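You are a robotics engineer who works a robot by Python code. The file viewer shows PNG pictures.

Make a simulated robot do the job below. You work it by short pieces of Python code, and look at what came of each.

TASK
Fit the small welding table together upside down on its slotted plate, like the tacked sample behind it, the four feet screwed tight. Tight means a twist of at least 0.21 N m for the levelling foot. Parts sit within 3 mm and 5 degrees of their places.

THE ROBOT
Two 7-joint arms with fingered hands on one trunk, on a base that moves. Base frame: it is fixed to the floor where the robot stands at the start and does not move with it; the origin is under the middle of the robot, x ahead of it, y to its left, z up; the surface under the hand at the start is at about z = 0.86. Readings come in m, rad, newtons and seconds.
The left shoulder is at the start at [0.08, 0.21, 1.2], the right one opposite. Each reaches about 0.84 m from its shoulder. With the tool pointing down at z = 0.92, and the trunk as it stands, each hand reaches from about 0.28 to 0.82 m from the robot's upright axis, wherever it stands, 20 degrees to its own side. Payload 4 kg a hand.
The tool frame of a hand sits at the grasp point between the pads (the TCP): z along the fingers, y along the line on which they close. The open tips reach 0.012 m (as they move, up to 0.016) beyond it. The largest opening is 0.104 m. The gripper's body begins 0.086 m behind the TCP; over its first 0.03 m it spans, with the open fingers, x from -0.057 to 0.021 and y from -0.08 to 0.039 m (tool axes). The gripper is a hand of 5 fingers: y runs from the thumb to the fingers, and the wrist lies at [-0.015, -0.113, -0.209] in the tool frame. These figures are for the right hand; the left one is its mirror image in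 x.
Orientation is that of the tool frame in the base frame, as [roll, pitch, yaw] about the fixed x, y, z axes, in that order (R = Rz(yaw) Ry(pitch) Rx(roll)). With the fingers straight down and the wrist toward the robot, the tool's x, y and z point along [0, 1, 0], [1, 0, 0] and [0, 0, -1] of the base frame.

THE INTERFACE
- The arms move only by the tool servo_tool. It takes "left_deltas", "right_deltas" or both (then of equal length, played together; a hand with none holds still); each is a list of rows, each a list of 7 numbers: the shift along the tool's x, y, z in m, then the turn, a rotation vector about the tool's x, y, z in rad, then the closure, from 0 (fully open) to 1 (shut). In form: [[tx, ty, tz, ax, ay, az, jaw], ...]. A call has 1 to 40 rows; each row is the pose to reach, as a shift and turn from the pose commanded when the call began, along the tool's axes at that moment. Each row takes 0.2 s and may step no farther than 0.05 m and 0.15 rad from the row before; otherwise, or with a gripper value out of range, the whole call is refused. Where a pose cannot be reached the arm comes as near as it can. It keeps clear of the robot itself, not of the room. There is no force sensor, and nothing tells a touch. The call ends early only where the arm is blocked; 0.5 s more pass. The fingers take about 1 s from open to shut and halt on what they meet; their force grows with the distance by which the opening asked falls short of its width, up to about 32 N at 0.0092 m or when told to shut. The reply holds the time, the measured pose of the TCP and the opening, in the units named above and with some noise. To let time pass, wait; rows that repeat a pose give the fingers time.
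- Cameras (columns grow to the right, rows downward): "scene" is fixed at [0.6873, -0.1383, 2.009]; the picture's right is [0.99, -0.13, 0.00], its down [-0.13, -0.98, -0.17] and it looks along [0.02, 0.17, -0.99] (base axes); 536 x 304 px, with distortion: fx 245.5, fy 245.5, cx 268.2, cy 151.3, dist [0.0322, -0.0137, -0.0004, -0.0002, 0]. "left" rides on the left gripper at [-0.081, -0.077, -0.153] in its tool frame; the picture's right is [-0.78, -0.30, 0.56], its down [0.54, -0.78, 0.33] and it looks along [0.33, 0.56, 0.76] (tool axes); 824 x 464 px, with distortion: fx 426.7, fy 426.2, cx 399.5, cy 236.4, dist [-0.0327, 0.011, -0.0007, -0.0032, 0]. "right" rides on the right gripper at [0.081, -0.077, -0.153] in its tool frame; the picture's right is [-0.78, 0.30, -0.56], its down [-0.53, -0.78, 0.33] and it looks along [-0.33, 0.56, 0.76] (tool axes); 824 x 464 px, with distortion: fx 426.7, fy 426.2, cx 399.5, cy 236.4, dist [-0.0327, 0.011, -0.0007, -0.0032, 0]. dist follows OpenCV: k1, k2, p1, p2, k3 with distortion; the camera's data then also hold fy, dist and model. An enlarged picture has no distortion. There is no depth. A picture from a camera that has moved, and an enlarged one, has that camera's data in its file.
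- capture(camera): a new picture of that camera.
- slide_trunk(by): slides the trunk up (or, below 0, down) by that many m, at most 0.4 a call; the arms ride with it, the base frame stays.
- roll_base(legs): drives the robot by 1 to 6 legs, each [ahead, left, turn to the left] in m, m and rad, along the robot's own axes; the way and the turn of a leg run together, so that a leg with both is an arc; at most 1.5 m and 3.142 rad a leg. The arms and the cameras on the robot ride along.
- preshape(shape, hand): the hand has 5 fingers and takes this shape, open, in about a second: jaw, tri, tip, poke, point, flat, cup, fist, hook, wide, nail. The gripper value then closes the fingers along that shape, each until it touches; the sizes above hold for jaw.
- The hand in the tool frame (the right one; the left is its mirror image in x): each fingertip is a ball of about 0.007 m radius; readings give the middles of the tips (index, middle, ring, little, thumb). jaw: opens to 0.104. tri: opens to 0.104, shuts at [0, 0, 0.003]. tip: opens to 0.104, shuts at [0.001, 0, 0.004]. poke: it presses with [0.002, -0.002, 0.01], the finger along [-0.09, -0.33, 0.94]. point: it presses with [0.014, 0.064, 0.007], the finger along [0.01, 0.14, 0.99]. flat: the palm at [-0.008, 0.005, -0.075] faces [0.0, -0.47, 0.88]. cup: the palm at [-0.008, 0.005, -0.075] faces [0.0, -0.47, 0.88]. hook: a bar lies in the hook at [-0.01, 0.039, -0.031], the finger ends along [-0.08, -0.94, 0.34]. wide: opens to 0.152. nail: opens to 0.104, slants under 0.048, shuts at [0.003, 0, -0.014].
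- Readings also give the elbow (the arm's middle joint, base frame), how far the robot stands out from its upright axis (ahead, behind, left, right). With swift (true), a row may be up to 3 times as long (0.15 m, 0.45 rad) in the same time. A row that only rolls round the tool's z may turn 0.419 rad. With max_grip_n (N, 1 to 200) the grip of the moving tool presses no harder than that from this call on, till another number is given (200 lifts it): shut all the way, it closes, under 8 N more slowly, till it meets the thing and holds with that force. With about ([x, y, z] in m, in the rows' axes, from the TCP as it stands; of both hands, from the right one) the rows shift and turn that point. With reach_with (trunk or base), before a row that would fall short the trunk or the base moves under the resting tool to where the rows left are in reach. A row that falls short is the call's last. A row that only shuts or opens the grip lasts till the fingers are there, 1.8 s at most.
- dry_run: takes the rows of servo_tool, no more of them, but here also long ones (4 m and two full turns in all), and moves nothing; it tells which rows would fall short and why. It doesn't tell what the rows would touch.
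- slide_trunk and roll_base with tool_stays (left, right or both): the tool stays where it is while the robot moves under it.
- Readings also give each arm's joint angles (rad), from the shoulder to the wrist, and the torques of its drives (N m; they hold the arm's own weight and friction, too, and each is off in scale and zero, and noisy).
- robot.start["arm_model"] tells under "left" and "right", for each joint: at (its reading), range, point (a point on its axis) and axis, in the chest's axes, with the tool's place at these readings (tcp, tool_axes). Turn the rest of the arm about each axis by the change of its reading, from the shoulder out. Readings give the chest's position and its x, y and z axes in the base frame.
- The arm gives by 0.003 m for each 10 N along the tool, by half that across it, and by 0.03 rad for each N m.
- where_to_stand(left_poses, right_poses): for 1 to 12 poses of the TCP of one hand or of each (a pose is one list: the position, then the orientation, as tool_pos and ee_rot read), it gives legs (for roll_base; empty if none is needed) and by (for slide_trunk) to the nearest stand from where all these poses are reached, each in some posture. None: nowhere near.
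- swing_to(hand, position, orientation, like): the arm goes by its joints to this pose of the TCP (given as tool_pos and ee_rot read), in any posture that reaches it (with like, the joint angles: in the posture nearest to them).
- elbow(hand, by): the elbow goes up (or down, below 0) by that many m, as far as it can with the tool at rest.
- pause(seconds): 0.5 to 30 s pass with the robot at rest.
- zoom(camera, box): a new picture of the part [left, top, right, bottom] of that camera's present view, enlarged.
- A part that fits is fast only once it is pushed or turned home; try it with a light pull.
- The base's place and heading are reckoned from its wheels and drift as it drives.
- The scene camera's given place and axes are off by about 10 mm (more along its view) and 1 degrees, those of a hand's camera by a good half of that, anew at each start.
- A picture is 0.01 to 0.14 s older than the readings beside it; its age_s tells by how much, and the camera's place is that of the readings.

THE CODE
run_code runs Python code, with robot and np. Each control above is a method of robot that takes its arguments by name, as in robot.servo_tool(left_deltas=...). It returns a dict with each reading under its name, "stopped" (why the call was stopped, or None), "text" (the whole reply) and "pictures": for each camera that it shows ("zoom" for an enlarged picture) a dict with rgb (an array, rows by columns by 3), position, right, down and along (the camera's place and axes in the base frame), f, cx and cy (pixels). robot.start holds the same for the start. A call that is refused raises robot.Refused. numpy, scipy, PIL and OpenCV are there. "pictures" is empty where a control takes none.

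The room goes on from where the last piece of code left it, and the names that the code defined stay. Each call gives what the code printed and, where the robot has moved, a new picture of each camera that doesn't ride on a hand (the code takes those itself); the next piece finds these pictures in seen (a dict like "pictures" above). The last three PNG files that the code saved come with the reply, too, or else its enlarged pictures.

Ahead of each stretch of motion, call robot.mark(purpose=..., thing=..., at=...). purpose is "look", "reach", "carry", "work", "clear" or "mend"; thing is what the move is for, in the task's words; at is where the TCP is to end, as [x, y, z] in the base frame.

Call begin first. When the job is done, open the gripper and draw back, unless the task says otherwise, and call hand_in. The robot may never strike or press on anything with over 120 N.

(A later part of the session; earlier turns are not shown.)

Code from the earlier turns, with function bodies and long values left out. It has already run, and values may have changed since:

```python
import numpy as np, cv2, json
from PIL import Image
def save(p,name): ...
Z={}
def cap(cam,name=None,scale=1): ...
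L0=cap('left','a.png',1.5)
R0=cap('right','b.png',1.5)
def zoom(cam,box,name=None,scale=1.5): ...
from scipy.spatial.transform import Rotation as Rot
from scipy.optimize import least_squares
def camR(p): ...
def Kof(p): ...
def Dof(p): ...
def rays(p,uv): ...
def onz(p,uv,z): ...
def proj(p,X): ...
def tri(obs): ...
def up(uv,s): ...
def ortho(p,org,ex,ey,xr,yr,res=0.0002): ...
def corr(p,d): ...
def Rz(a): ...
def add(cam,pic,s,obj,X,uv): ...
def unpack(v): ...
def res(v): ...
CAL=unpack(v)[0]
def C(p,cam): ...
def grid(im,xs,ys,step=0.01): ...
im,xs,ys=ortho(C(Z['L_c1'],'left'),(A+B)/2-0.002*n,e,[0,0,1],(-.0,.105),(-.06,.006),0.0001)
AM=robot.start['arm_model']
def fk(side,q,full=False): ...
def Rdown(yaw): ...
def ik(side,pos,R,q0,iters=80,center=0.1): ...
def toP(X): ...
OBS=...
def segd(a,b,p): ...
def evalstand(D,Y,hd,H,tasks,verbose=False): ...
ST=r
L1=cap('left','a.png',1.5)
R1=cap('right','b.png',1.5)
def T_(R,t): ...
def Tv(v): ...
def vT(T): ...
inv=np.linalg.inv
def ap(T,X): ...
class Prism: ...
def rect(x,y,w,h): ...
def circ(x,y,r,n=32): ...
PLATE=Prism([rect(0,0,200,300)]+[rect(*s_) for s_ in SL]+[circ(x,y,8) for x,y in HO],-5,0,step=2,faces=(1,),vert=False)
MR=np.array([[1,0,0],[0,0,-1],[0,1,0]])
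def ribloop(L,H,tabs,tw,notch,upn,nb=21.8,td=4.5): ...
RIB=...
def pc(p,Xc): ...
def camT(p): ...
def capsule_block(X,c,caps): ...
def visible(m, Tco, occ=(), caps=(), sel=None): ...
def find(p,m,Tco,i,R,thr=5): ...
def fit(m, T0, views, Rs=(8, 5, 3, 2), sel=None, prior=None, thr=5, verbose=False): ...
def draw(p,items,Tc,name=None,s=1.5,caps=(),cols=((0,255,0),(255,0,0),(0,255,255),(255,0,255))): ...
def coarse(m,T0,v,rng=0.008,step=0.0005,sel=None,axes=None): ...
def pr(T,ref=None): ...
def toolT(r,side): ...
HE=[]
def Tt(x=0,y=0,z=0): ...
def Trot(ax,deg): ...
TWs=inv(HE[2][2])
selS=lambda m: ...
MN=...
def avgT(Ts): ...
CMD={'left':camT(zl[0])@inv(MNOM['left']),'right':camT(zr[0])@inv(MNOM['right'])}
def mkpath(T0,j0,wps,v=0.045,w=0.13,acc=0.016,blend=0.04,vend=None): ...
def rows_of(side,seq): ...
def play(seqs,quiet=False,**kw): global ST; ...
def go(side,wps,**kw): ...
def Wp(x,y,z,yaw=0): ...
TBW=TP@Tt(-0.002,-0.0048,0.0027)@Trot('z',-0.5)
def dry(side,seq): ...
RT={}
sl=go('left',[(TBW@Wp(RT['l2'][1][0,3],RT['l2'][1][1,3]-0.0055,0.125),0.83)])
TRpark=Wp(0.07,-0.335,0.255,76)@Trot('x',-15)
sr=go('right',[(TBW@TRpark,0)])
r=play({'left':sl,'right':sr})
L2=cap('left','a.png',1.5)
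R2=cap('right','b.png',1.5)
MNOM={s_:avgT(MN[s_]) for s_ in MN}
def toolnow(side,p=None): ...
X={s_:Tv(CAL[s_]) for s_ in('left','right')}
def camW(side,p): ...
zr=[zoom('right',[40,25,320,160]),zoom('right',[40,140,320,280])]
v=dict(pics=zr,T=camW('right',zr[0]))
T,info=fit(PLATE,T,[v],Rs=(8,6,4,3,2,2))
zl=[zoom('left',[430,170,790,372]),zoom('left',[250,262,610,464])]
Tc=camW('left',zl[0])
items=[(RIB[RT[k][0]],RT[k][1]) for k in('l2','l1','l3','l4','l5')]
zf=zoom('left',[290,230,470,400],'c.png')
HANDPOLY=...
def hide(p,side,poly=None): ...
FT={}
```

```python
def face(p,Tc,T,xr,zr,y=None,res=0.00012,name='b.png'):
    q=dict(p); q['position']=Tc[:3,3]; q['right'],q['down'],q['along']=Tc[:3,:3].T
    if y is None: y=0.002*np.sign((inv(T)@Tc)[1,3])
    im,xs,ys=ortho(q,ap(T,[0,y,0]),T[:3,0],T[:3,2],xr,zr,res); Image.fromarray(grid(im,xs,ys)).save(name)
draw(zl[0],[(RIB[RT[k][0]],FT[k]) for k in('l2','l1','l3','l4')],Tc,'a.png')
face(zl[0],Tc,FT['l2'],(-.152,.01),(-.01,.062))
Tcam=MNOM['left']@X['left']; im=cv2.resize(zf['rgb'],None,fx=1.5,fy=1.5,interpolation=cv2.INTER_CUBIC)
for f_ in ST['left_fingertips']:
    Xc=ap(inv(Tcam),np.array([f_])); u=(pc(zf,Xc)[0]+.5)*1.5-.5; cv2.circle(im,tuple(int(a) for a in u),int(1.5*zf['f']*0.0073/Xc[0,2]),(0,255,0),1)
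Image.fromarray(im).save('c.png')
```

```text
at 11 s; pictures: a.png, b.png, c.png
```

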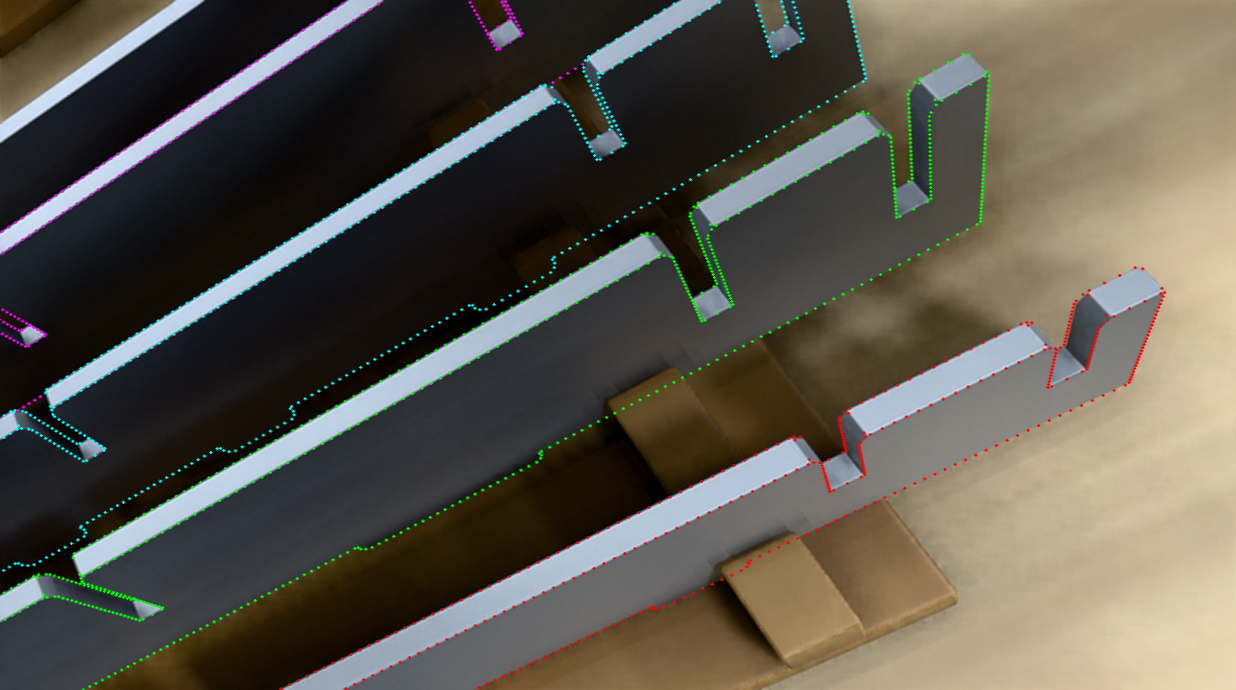

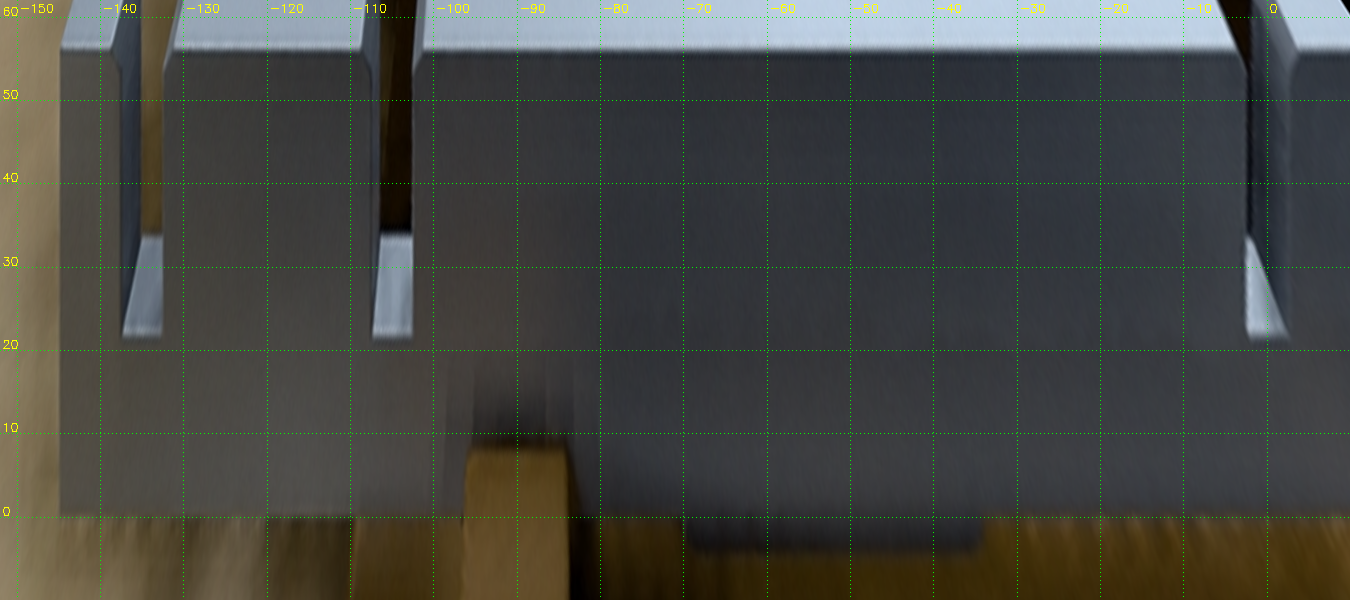

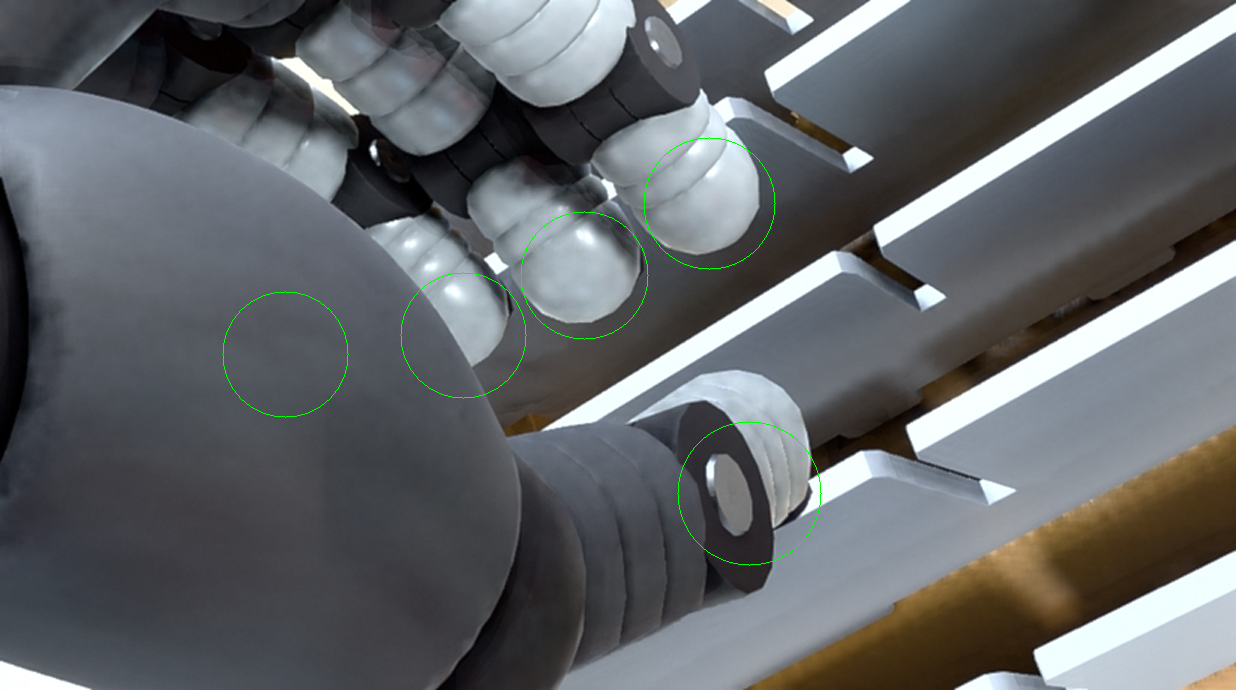

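```python
RIB=dict(li=Prism([ribloop(290,44,[-80,-25,25,80],16,[-135,-105,0,105,135],True,21.5,4)],-2,2,MR),
 lo=Prism([ribloop(290,56,[-52,52],36,[-135,-105,0,105,135],True,21.5,4)],-2,2,MR),
 ci=Prism([ribloop(190,44,[-70,70],14,[-85,-55,0,55,85],False,22.5,4)],-2,2,MR),
 co=Prism([ribloop(190,56,[-27.5,27.5],26,[-85,-55,0,55,85],False,22.5,4)],-2,2,MR))
zs=zoom('scene',[205,15,294,65.5])
TWt=inv(TBW)@toolnow('left')
im=cv2.resize(zs['rgb'],None,fx=2.5,fy=2.5,interpolation=cv2.INTER_CUBIC)
for y in np.arange(-0.06,0.061,0.01):
    for z in np.arange(-0.1,0.011,0.01):
        u=(pc(zs,ap(inv(TWs)@TWt,np.array([[0.0,y,z]])))[0]+.5)*2.5-.5; cv2.circle(im,tuple(int(a) for a in u),2,(255,0,0) if abs(y)<1e-6 or abs(z)<1e-6 else (0,255,0),-1)
Image.fromarray(im).save('a.png')
def withT(p,T):
    q=dict(p); q['position']=T[:3,3]; q['right'],q['down'],q['along']=T[:3,:3].T; return q
Lt=withT(L2,MNOM['left']@X['left'])
def onx(p,uv,x):
    d=rays(p,uv); o=np.array(p['position']); return o+d*((x-o[0])/d[:,0])[:,None]
print('index',onx(Lt,up([(596,412),(575,378),(540,350),(515,312),(460,275)],1.5),-0.007))
print('thumb',onx(Lt,up([(600,530),(560,550),(520,560),(420,500)],1.5),0.0))
zb=zoom('right',[280,120,420,220],'b.png')
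Sp=withT(Z['S_pl1'],TWs)
print('legB top',onz(Sp,up([(1269,535),(1238,612),(1316,647)],2.5),0.127),'bottom',onz(Sp,up([(1118,596),(1090,661),(1159,693)],2.5),-0.005))
```

```text
index [[-0.007   0.0167 -0.0009]
 [-0.007   0.0272 -0.0063]
 [-0.007   0.0315 -0.0209]
 [-0.007   0.0425 -0.0277]
 [-0.007   0.0448 -0.0485]]
thumb [[ 0.     -0.018  -0.0078]
 [ 0.     -0.0256 -0.028 ]
 [ 0.     -0.0293 -0.0431]
 [ 0.     -0.0199 -0.0678]]
legB top [[ 0.1387 -0.0013  0.127 ]
 [ 0.1298 -0.023   0.127 ]
 [ 0.1509 -0.0319  0.127 ]] bottom [[ 0.1404 -0.0015 -0.005 ]
 [ 0.1315 -0.0221 -0.005 ]
 [ 0.1526 -0.0313 -0.005 ]]
at 11 s; pictures: a.png, b.png
```

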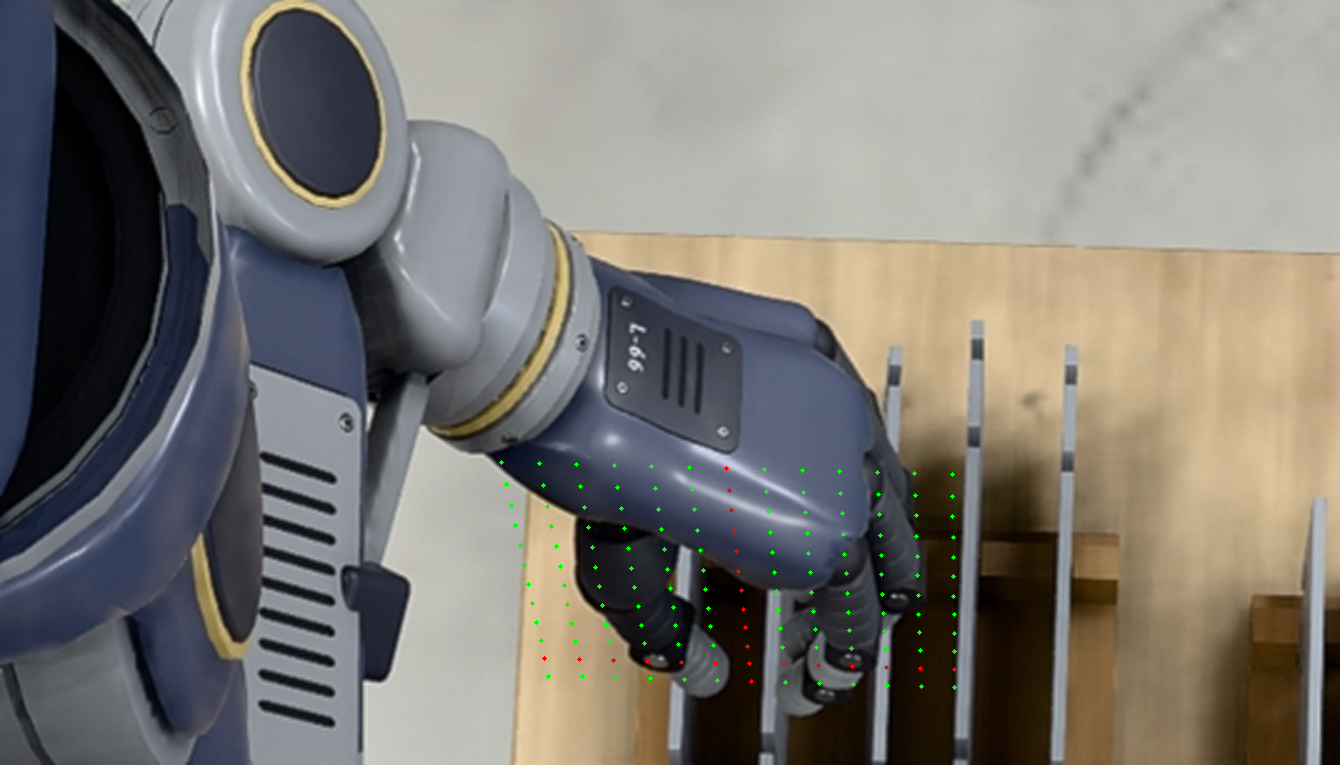

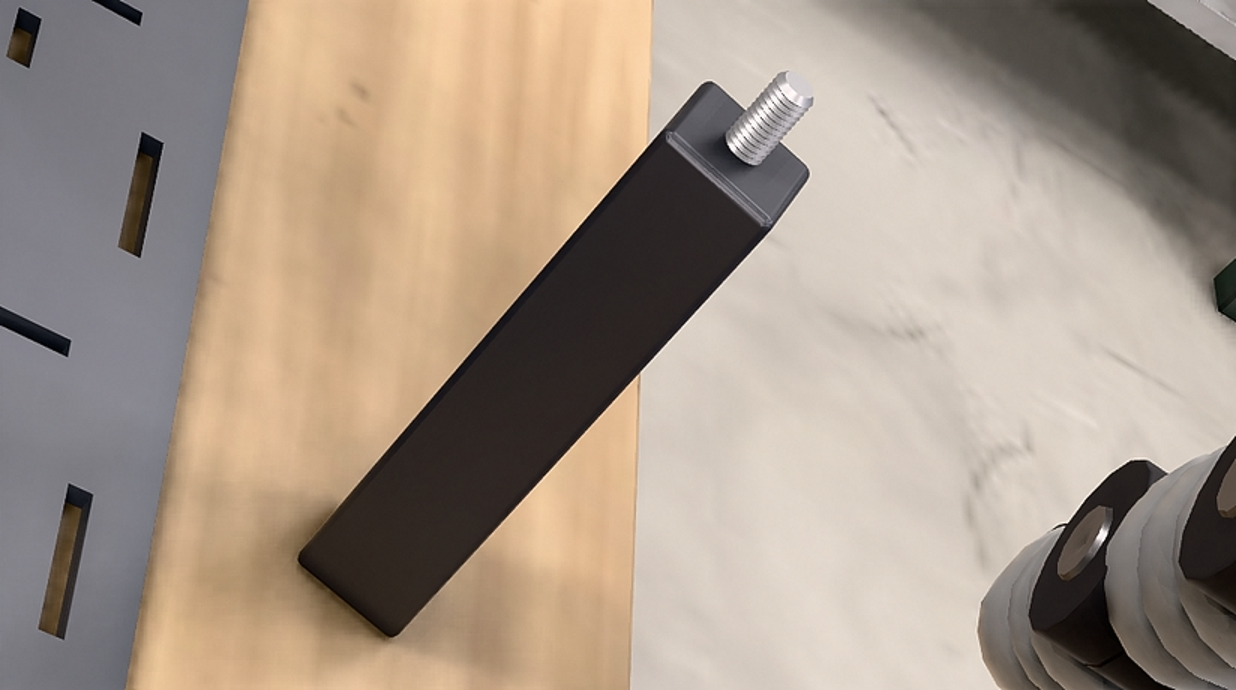

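```python
Tg=Wp(FT['l2'][0,3],FT['l2'][1,3]-0.0055,0.0540,-0.1)
robot.mark(purpose='reach',thing='outer long rib',at=[float(a) for a in (TBW@Tg)[:3,3]])
seq=go('left',[(TBW@Wp(Tg[0,3],Tg[1,3],0.085,-0.1),0.86),(TBW@Tg,0.86)],vend=0.008)
seq+=[(seq[-1][0],1.0)]
r=play({'left':seq}); print(r['left_fingertips'])
L3=cap('left','a.png',1.5); MN['left'].append(inv(toolT(r,'left'))@camT(L3)); print(pr(toolnow('left',L3),CMD['left']))
zf=zoom('left',[320,240,500,400],'b.png')
```

```text
t 13.8 left rows 6 err mm [-0.83 -0.25  0.4 ] deg [-0.09  0.06  0.52] open 0.0 elbowW [-0.44   0.122  0.237] q [1.511, -0.244, 0.028, 1.834, 0.656, -1.58, -1.548] chest 1.3901
[[-0.0065, 0.0046, 0.0035], [0.0106, 0.0052, 0.0027], [0.0272, 0.0061, 0.0006], [0.0419, 0.0041, -0.0119], [0.0001, -0.008, 0.0018]]
mm [ 0.95 -1.36 -0.55] deg [-0.06 -0.    0.52]
at 14 s; pictures: scene, a.png, b.png
```

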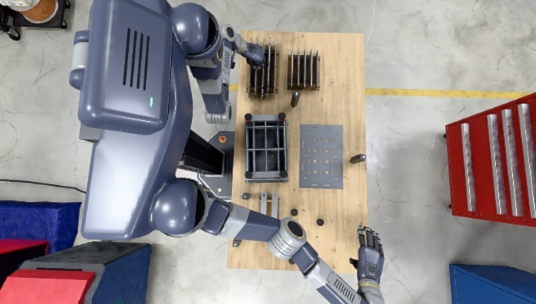

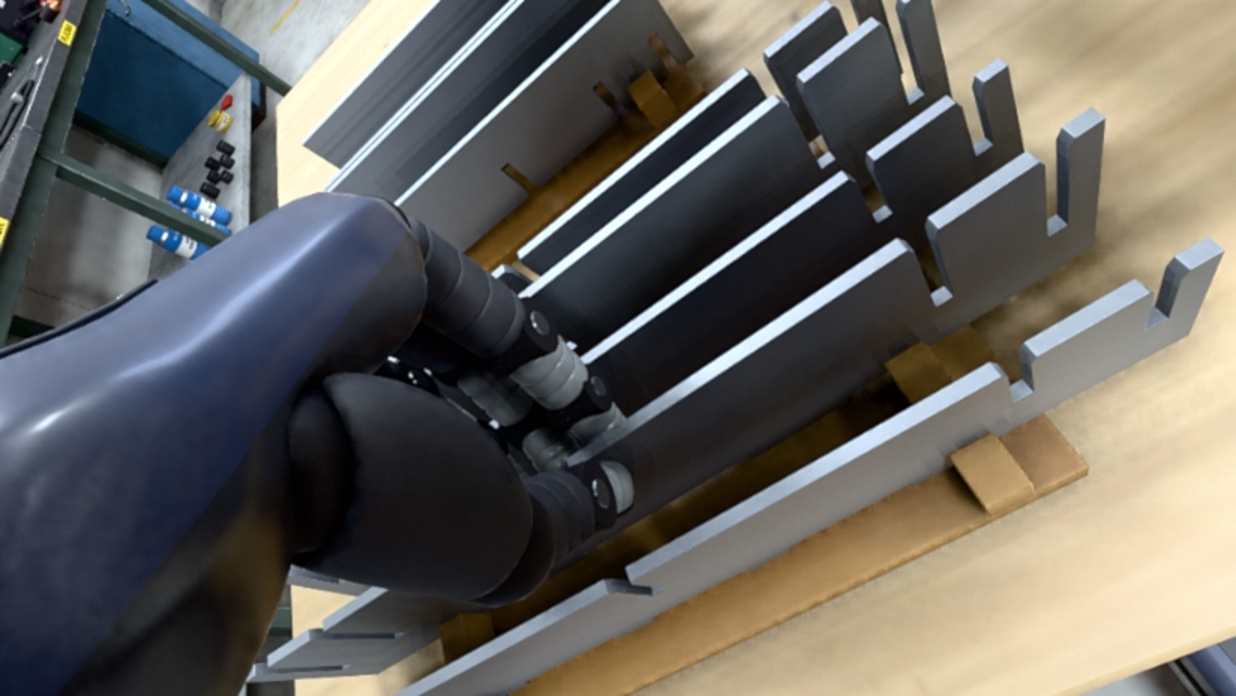

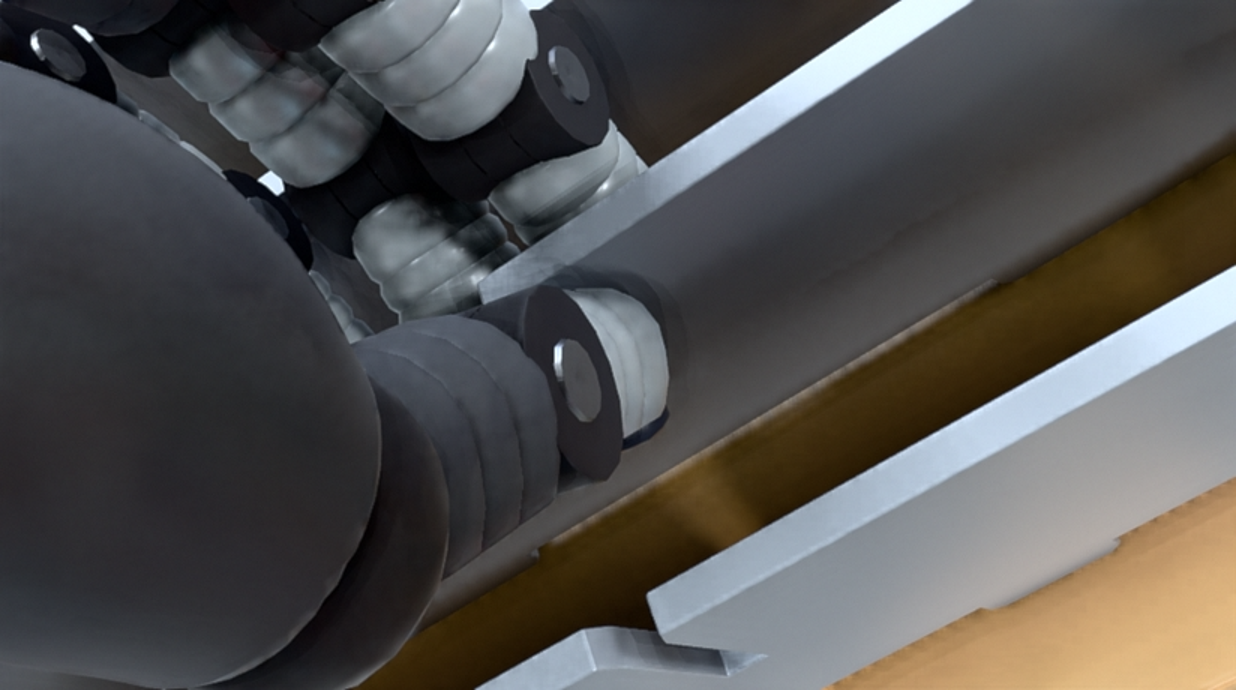

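```python
for T in MN['left']: print(pr(T))
def lookL():
    zl=[zoom('left',[520,60,824,290]),zoom('left',[380,190,720,420]),zoom('left',[140,290,450,464])]
    for p in zl: hide(p,'left')
    return zl
zl=lookL(); Tc=camW('left',zl[0])
for p in zl: print(p['position'],p['along'])
for k in ('l1','l2','l3'):
    ty,T0=RT[k]; occ=[(RIB[RT[j][0]],FT[j]) for j in('l1','l2','l3','l4') if j!=k]
    sel=lambda m:m.P[:,2]>0.003
    v=dict(pics=zl,T=Tc,occ=occ); T=coarse(RIB[ty],FT[k],v,0.004,0.0004,sel=sel); T,info=fit(RIB[ty],T,[v],Rs=(12,8,6,4,3,2,2),sel=sel); FT[k+'g']=T; print(k,pr(T),info)
for n_,p in zip('abc',zl): draw(p,[(RIB[RT[k][0]],FT[k+'g']) for k in('l2','l1','l3')],Tc,n_+'.png',1.3)
```

```text
mm [ -82.7   -75.63 -152.97] deg [  23.71  -33.78 -159.26]
mm [ -82.36  -76.38 -153.28] deg [  23.59  -33.73 -159.19]
mm [ -82.24  -76.45 -151.94] deg [  23.65  -33.83 -159.16]
mm [ -80.51  -77.19 -153.8 ] deg [  23.64  -33.72 -159.2 ]
[0.6081 0.3664 1.0744] [ 0.6094  0.2233 -0.7607]
[0.6081 0.3664 1.0744] [ 0.6094  0.2233 -0.7607]
[0.6081 0.3664 1.0744] [ 0.6094  0.2233 -0.7607]
l1 mm [-349.05  410.43   11.32] deg [ 0.12 -0.33 89.84] {'n': 598, 'inl': 547, 'sg': np.float64(0.59), 'sd': array([1.64, 1.15, 0.38, 0.03, 0.07, 0.09])}
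l2 mm [-317.76  409.57    9.  ] deg [-0.35  0.45 89.93] {'n': 541, 'inl': 417, 'sg': np.float64(0.42), 'sd': array([0.99, 0.5 , 0.26, 0.02, 0.04, 0.06])}
l3 mm [-288.77  408.     10.53] deg [ 5.9  -0.04 89.71] {'n': 289, 'inl': 274, 'sg': np.float64(0.18), 'sd': array([1.21, 0.73, 0.69, 0.03, 0.14, 0.12])}
at 14 s; pictures: a.png, b.png, c.png
```

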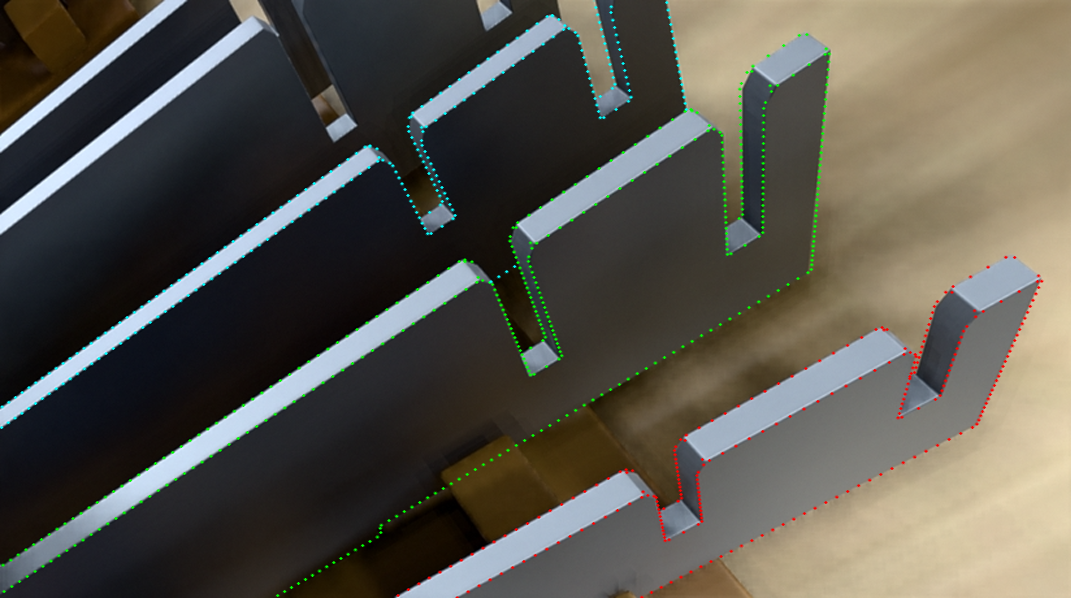

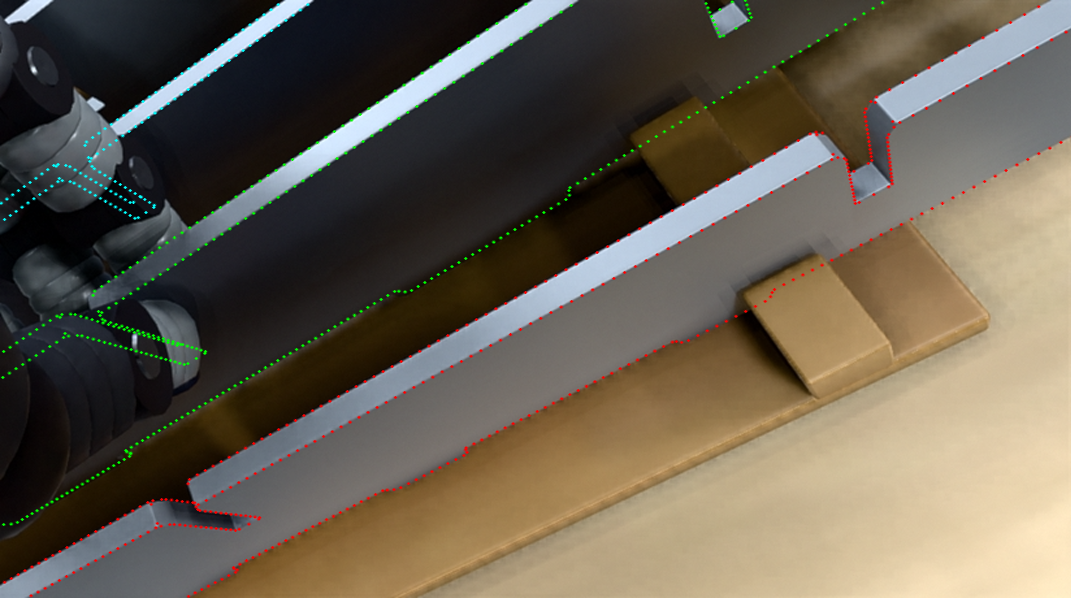

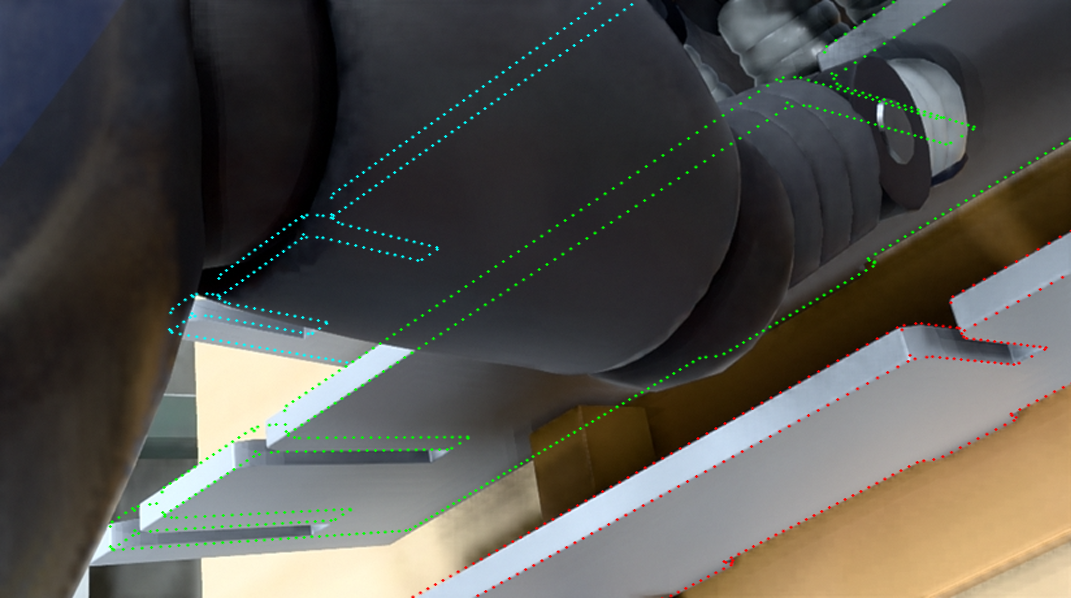

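```python
def mfit(m,starts,views,**kw):
    best=None
    for T0 in starts:
        try: T,info=fit(m,T0,views,**kw)
        except ValueError: continue
        sc=info['inl']-30*info['sg']
        if best is None or sc>best[0]: best=(sc,T,info)
    return best[1],best[2]
zl=lookL()
for k in ('l1','l2'):
    ty,T0=RT[k]; occ=[(RIB[RT[j][0]],FT[j+'g']) for j in('l1','l2','l3') if j!=k]
    v=dict(pics=zl,T=Tc,occ=occ)
    for T0 in [FT['l1g']@Tt(0,-0.03*(k=='l2'),0)@Tt(0,dy,dz) for dy in(-.0007,0,.0007) for dz in (-.001,0)]:
        T,info=fit(RIB[ty],T0,[v],Rs=(8,6,4,3,2,2),sel=sel); print(k,pr(T),info['n'],info['inl'],info['sg'])
def resid(m,T,v,sel=None,R=3):
    Ti=inv(v['T']); i=visible(m,Ti@T,[(o,Ti@To) for o,To in v.get('occ',())],(),sel); out=[]
    for k,p in enumerate(v['pics']):
        j,uv,n=find(p,m,Ti@T,i,R)
        if len(j)==0: continue
        rr=((uv-pc(p,ap(Ti@T,m.P[j])))*n).sum(1); im=cv2.resize(p['rgb'],None,fx=1.3,fy=1.3)
        for u,nn,a in zip(uv,n,rr):
            cv2.line(im,tuple(int(b) for b in u*1.3),tuple(int(b) for b in (u+nn*a*12)*1.3),(255,0,0),1); cv2.circle(im,tuple(int(b) for b in u*1.3),1,(0,255,0),-1)
        Image.fromarray(im).save('abc'[k%3]+'.png')
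resid(RIB['li'],FT['l1g'],dict(pics=zl,T=Tc),sel)
for p in zl: print(p['f'],p['cx'],p['cy'],p['rgb'].shape)
```

```text
l1 mm [-349.05  410.44   11.31] deg [ 0.13 -0.33 89.84] 595 549 0.58
l1 mm [-349.01  410.42   11.33] deg [ 0.07 -0.29 89.83] 595 543 0.56
l1 mm [-349.04  410.43   11.31] deg [ 0.11 -0.32 89.84] 595 546 0.58
l1 mm [-349.05  410.43   11.3 ] deg [ 0.13 -0.33 89.84] 594 547 0.59
l1 mm [-349.04  410.43   11.31] deg [ 0.11 -0.32 89.84] 594 543 0.58
l1 mm [-349.04  410.43   11.32] deg [ 0.11 -0.32 89.84] 595 547 0.58
l2 mm [-317.76  409.57    9.  ] deg [-0.34  0.46 89.93] 541 414 0.42
l2 mm [-317.76  409.57    8.98] deg [-0.33  0.47 89.92] 540 415 0.41
l2 mm [-318.92  410.24   11.04] deg [-0.34 -0.25 90.34] 612 540 0.41
l2 mm [-318.92  410.24   11.04] deg [-0.34 -0.25 90.34] 612 540 0.4
l2 mm [-318.92  410.24   11.04] deg [-0.34 -0.25 90.34] 612 541 0.4
l2 mm [-318.92  410.24   11.04] deg [-0.34 -0.26 90.34] 612 542 0.4
827.2 -33.7 351.9 (460, 824, 3)
831.7 109.6 92.0 (460, 824, 3)
1105.7 685.0 -139.4 (460, 824, 3)
at 14 s; pictures: a.png, b.png, c.png
```

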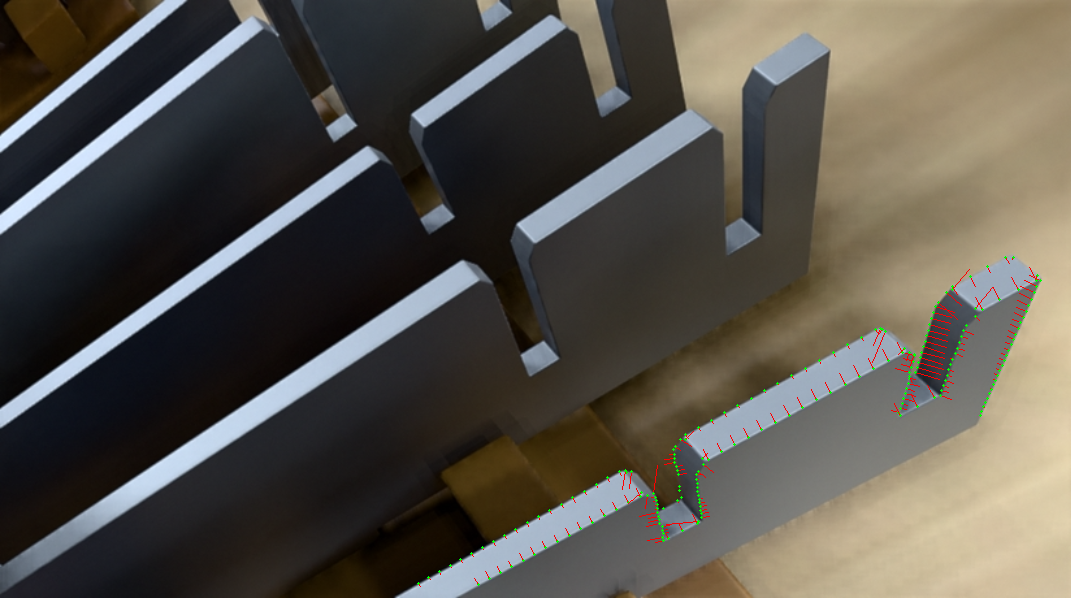

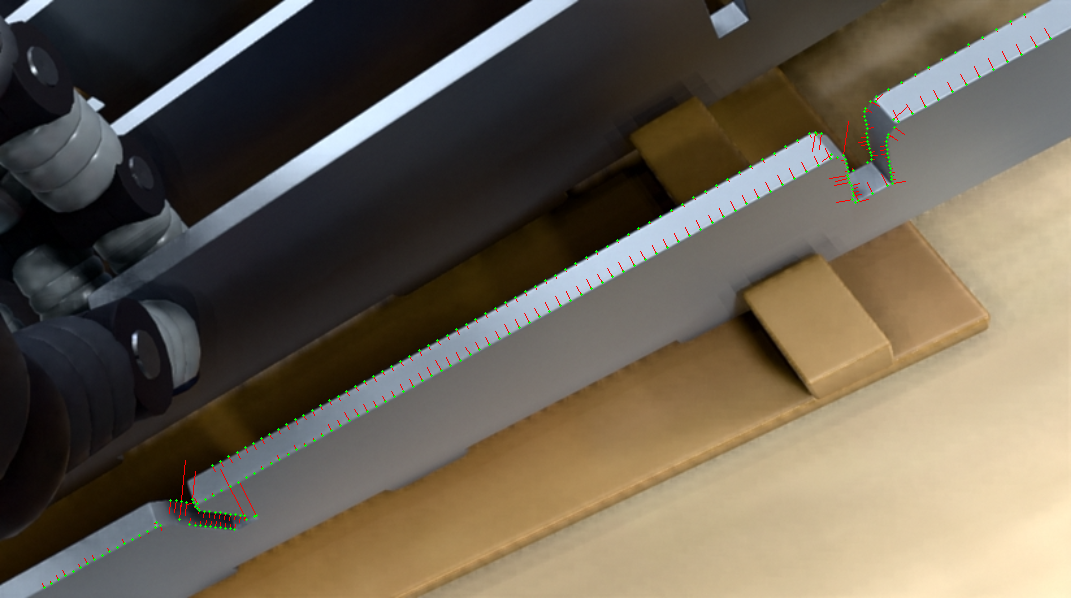

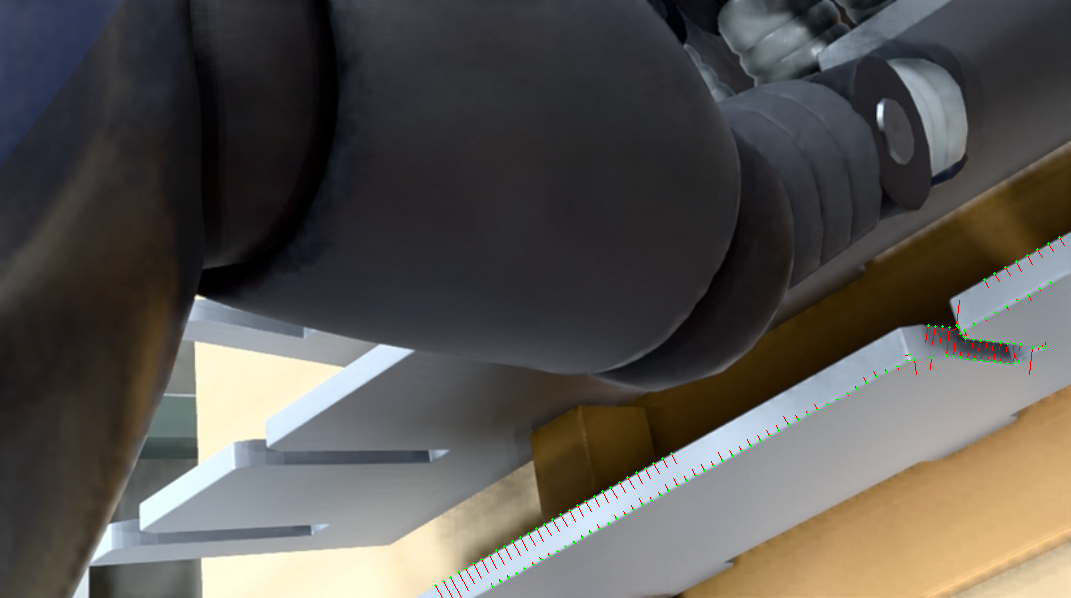

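```python
def chestT(r): return T_(np.array(r['chest axes']).T,r['chest position'])
def simq(side,q0,Tstart,seq,Tch,center=0.0,sub=3):
    q=np.array(q0,float); out=[]; m=AM[side]; lo,hi=np.array(m['range']).T; Tprev=Tstart
    for T,_ in seq:
        d=vT(inv(Tprev)@T)
        for k in range(sub):
            Tk=inv(Tch)@Tprev@Tv(d*(k+1)/sub)
            for it in range(2):
                p,Rc,P,A=fk(side,q,True)
                e=np.r_[Tk[:3,3]-p,Rot.from_matrix(Tk[:3,:3]@Rc.T).as_rotvec()]; J=np.r_[np.cross(A,p-P).T,A.T]; Jp=np.linalg.pinv(J,1e-3)
                u=(q-(lo+hi)/2)/((hi-lo)/2); dq=Jp@e-(np.eye(7)-Jp@J)@(center*u**3); dq*=min(1,0.3/np.abs(dq).max())
                q=np.clip(q+dq,lo,hi)
        Tprev=T; p,Rc,P,A=fk(side,q,True); out.append((q.copy(),ap(inv(TBW)@Tch,P)))
    return out
q1=[0.703,1.255,-0.574,1.766,0.827,-2.018,0.412]
Tst=camT(L1)@inv(MNOM['left'])
for c_ in (0,0.01,0.03): print(c_,simq('left',q1,Tst,sl,chestT(ST),c_)[-1][0])
Tst=camT(R1)@inv(MNOM['right'])
for c_ in (0,0.01,0.03): print(c_,simq('right',[-0.375,1.285,0.422,1.511,-0.52,-2.0,-0.298],Tst,sr,chestT(ST),c_)[-1][0])
def clear(side,seq,obs=None,show=True):
    o=simq(side,ST[side+'_joint angles'],CMD[side],seq,chestT(ST)); obs=OBS if obs is None else obs
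    cl=[min(min(segd(P[1],P[3],b),segd(P[3],P[5],b)) for b in obs)-0.02 for q,P in o]
    lo,hi=np.array(AM[side]['range']).T; mg=[np.minimum(q-lo,hi-q).min() for q,P in o]
    if show: print('rows',len(seq),'min clear %.3f at %d'%(min(cl),np.argmin(cl)),'min margin %.2f'%min(mg),'end q',np.round(o[-1][0],2),'elbow',np.round(o[-1][1][3],3))
    return o
seq=go('left',[(TBW@Wp(-0.319,0.4045,0.135),1),(TBW@Wp(-0.06,0.44,0.15),1),(TBW@Wp(-0.045,0.15,0.14),1),(TBW@Wp(-0.085,-0.0055,0.10),1),(TBW@Wp(-0.085,-0.0055,0.045),1)])
clear('left',seq);
```

```text
0 [ 1.8675 -0.1994 -0.2907  2.0385  0.6085 -1.8145 -1.4318]
0.01 [ 1.8293 -0.1972 -0.2565  2.0385  0.6152 -1.8098 -1.4249]
0.03 [ 1.6367 -0.1907 -0.0907  2.0386  0.6454 -1.7876 -1.3938]
0 [ 0.387   1.1901  0.6715  0.5329  0.2514 -1.9564 -1.8236]
0.01 [ 0.389   1.1886  0.6624  0.5329  0.2607 -1.9558 -1.8213]
0.03 [ 0.3914  1.1869  0.651   0.5329  0.2723 -1.9551 -1.8183]
rows 22 min clear 0.080 at 21 min margin 0.26 end q [ 0.14  0.2  -1.01  1.49 -0.34 -1.18  0.95] elbow [-0.393  0.237  0.227]
at 14 s; pictures: none, as the robot has not moved
```

```python
RIB=dict(li=Prism([ribloop(290,44,[-80,-25,25,80],16,[-135,-105,0,105,135],True,21.5,4)],-1.95,1.95,MR),
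 lo=Prism([ribloop(290,56,[-52,52],36,[-135,-105,0,105,135],True,21.5,4)],-1.95,1.95,MR),
 ci=Prism([ribloop(190,44,[-70,70],14,[-85,-55,0,55,85],False,22.5,4)],-1.95,1.95,MR),
 co=Prism([ribloop(190,56,[-27.5,27.5],26,[-85,-55,0,55,85],False,22.5,4)],-1.95,1.95,MR))
G0=inv(Tc)@(Tt(-0.31892,0.41024,0.01104)@T_(Rot.from_euler('xyz',[-.34,-.25,90.34],degrees=True).as_matrix(),[0,0,0]))  # rib in camera
print(pr(MNOM['left']@X['left']@G0))
robot.mark(purpose='carry',thing='outer long rib',at=[float(a) for a in (TBW@Wp(-0.085,-0.0055,0.043))[:3,3]])
seq=go('left',[(TBW@Wp(-0.3183,0.405,0.145),1),(TBW@Wp(-0.23,0.425,0.155),1)],acc=0.010,v=0.04,blend=0.02)
r=play({'left':seq}); print(r['left_fingertips'])
L4=cap('left','a.png',1.5); MN['left'].append(inv(toolT(r,'left'))@camT(L4)); print(pr(toolnow('left',L4),CMD['left']))
```

```text
mm [ 4.29  0.61 43.51] deg [179.72   0.25  -0.96]
t 16.0 left rows 9 err mm [ 2.17  0.3  -0.9 ] deg [ 0.09 -0.17  0.33] open 0.0 elbowW [-0.446  0.195  0.226] q [1.311, 0.005, -0.133, 1.993, 0.602, -1.702, -1.021] chest 1.3894
[[-0.006, 0.0077, 0.0041], [0.0111, 0.0046, 0.0037], [0.0274, 0.0023, -0.0009], [0.0416, 0.0018, -0.0119], [-0.0021, -0.0058, 0.0022]]
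mm [ 2.46 -0.07  0.05] deg [ 0.12 -0.11  0.42]
at 16 s; pictures: scene, a.png
```

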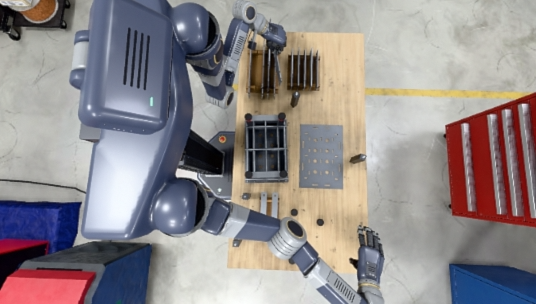

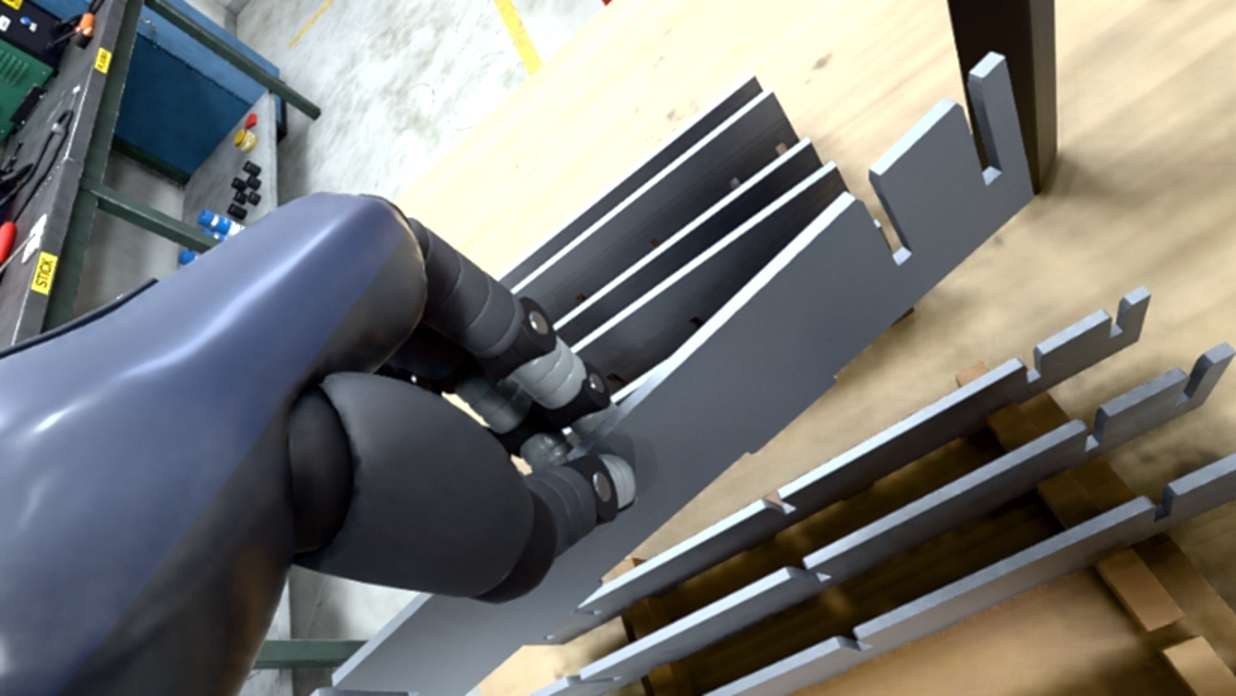

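```python
def lookL():
    zl=[zoom('left',[470,10,824,230]),zoom('left',[360,170,660,380]),zoom('left',[150,320,440,464])]
    for p in zl: hide(p,'left')
    return zl
zl=lookL(); Tcam=MNOM['left']@X['left']
def score(m,T,v,sel=None):
    Ti=inv(v['T']); i=visible(m,Ti@T,(),(),sel); s=0
    for p in v['pics']:
        if 'gx' not in p:
            g=cv2.GaussianBlur(np.asarray(p['rgb']).astype(np.float32),(0,0),2.5); p['gx']=cv2.Sobel(g,cv2.CV_32F,1,0)/8; p['gy']=cv2.Sobel(g,cv2.CV_32F,0,1)/8
            if 'hide' in p: p['gx'][p['hide']>0]=0; p['gy'][p['hide']>0]=0
        Xc=ap(Ti@T,m.P[i]); uv=pc(p,Xc); t=pc(p,Xc+1e-4*m.D[i]@(Ti@T)[:3,:3].T)-uv; t/=np.linalg.norm(t,axis=1)[:,None]; h,w=p['gx'].shape[:2]
        q=np.round(uv).astype(int); k=(q[:,0]>=0)&(q[:,0]<w)&(q[:,1]>=0)&(q[:,1]<h); q=q[k]
        s+=np.minimum(np.linalg.norm(-p['gx'][q[:,1],q[:,0]]*t[k,1:2]+p['gy'][q[:,1],q[:,0]]*t[k,0:1],axis=1),8).sum()
    return s
def pnp(T0,Tc,pairs):
    def rs(x): return np.concatenate([pc(p,ap(inv(Tc)@T0@Tv(x),np.array([Xm])*1e-3))[0]-np.array(uv) for p,Xm,uv in pairs]+[x*np.array([10,10,10,300,300,300])])
    s=least_squares(rs,np.zeros(6)); return T0@Tv(s.x),np.abs(s.fun[:-6]).max()
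for n_,p in zip('abc',zl): Image.fromarray(p['rgb']).resize((1236,690),Image.BICUBIC).save(n_+'.png')
```

```text
at 16 s; pictures: a.png, b.png, c.png
```

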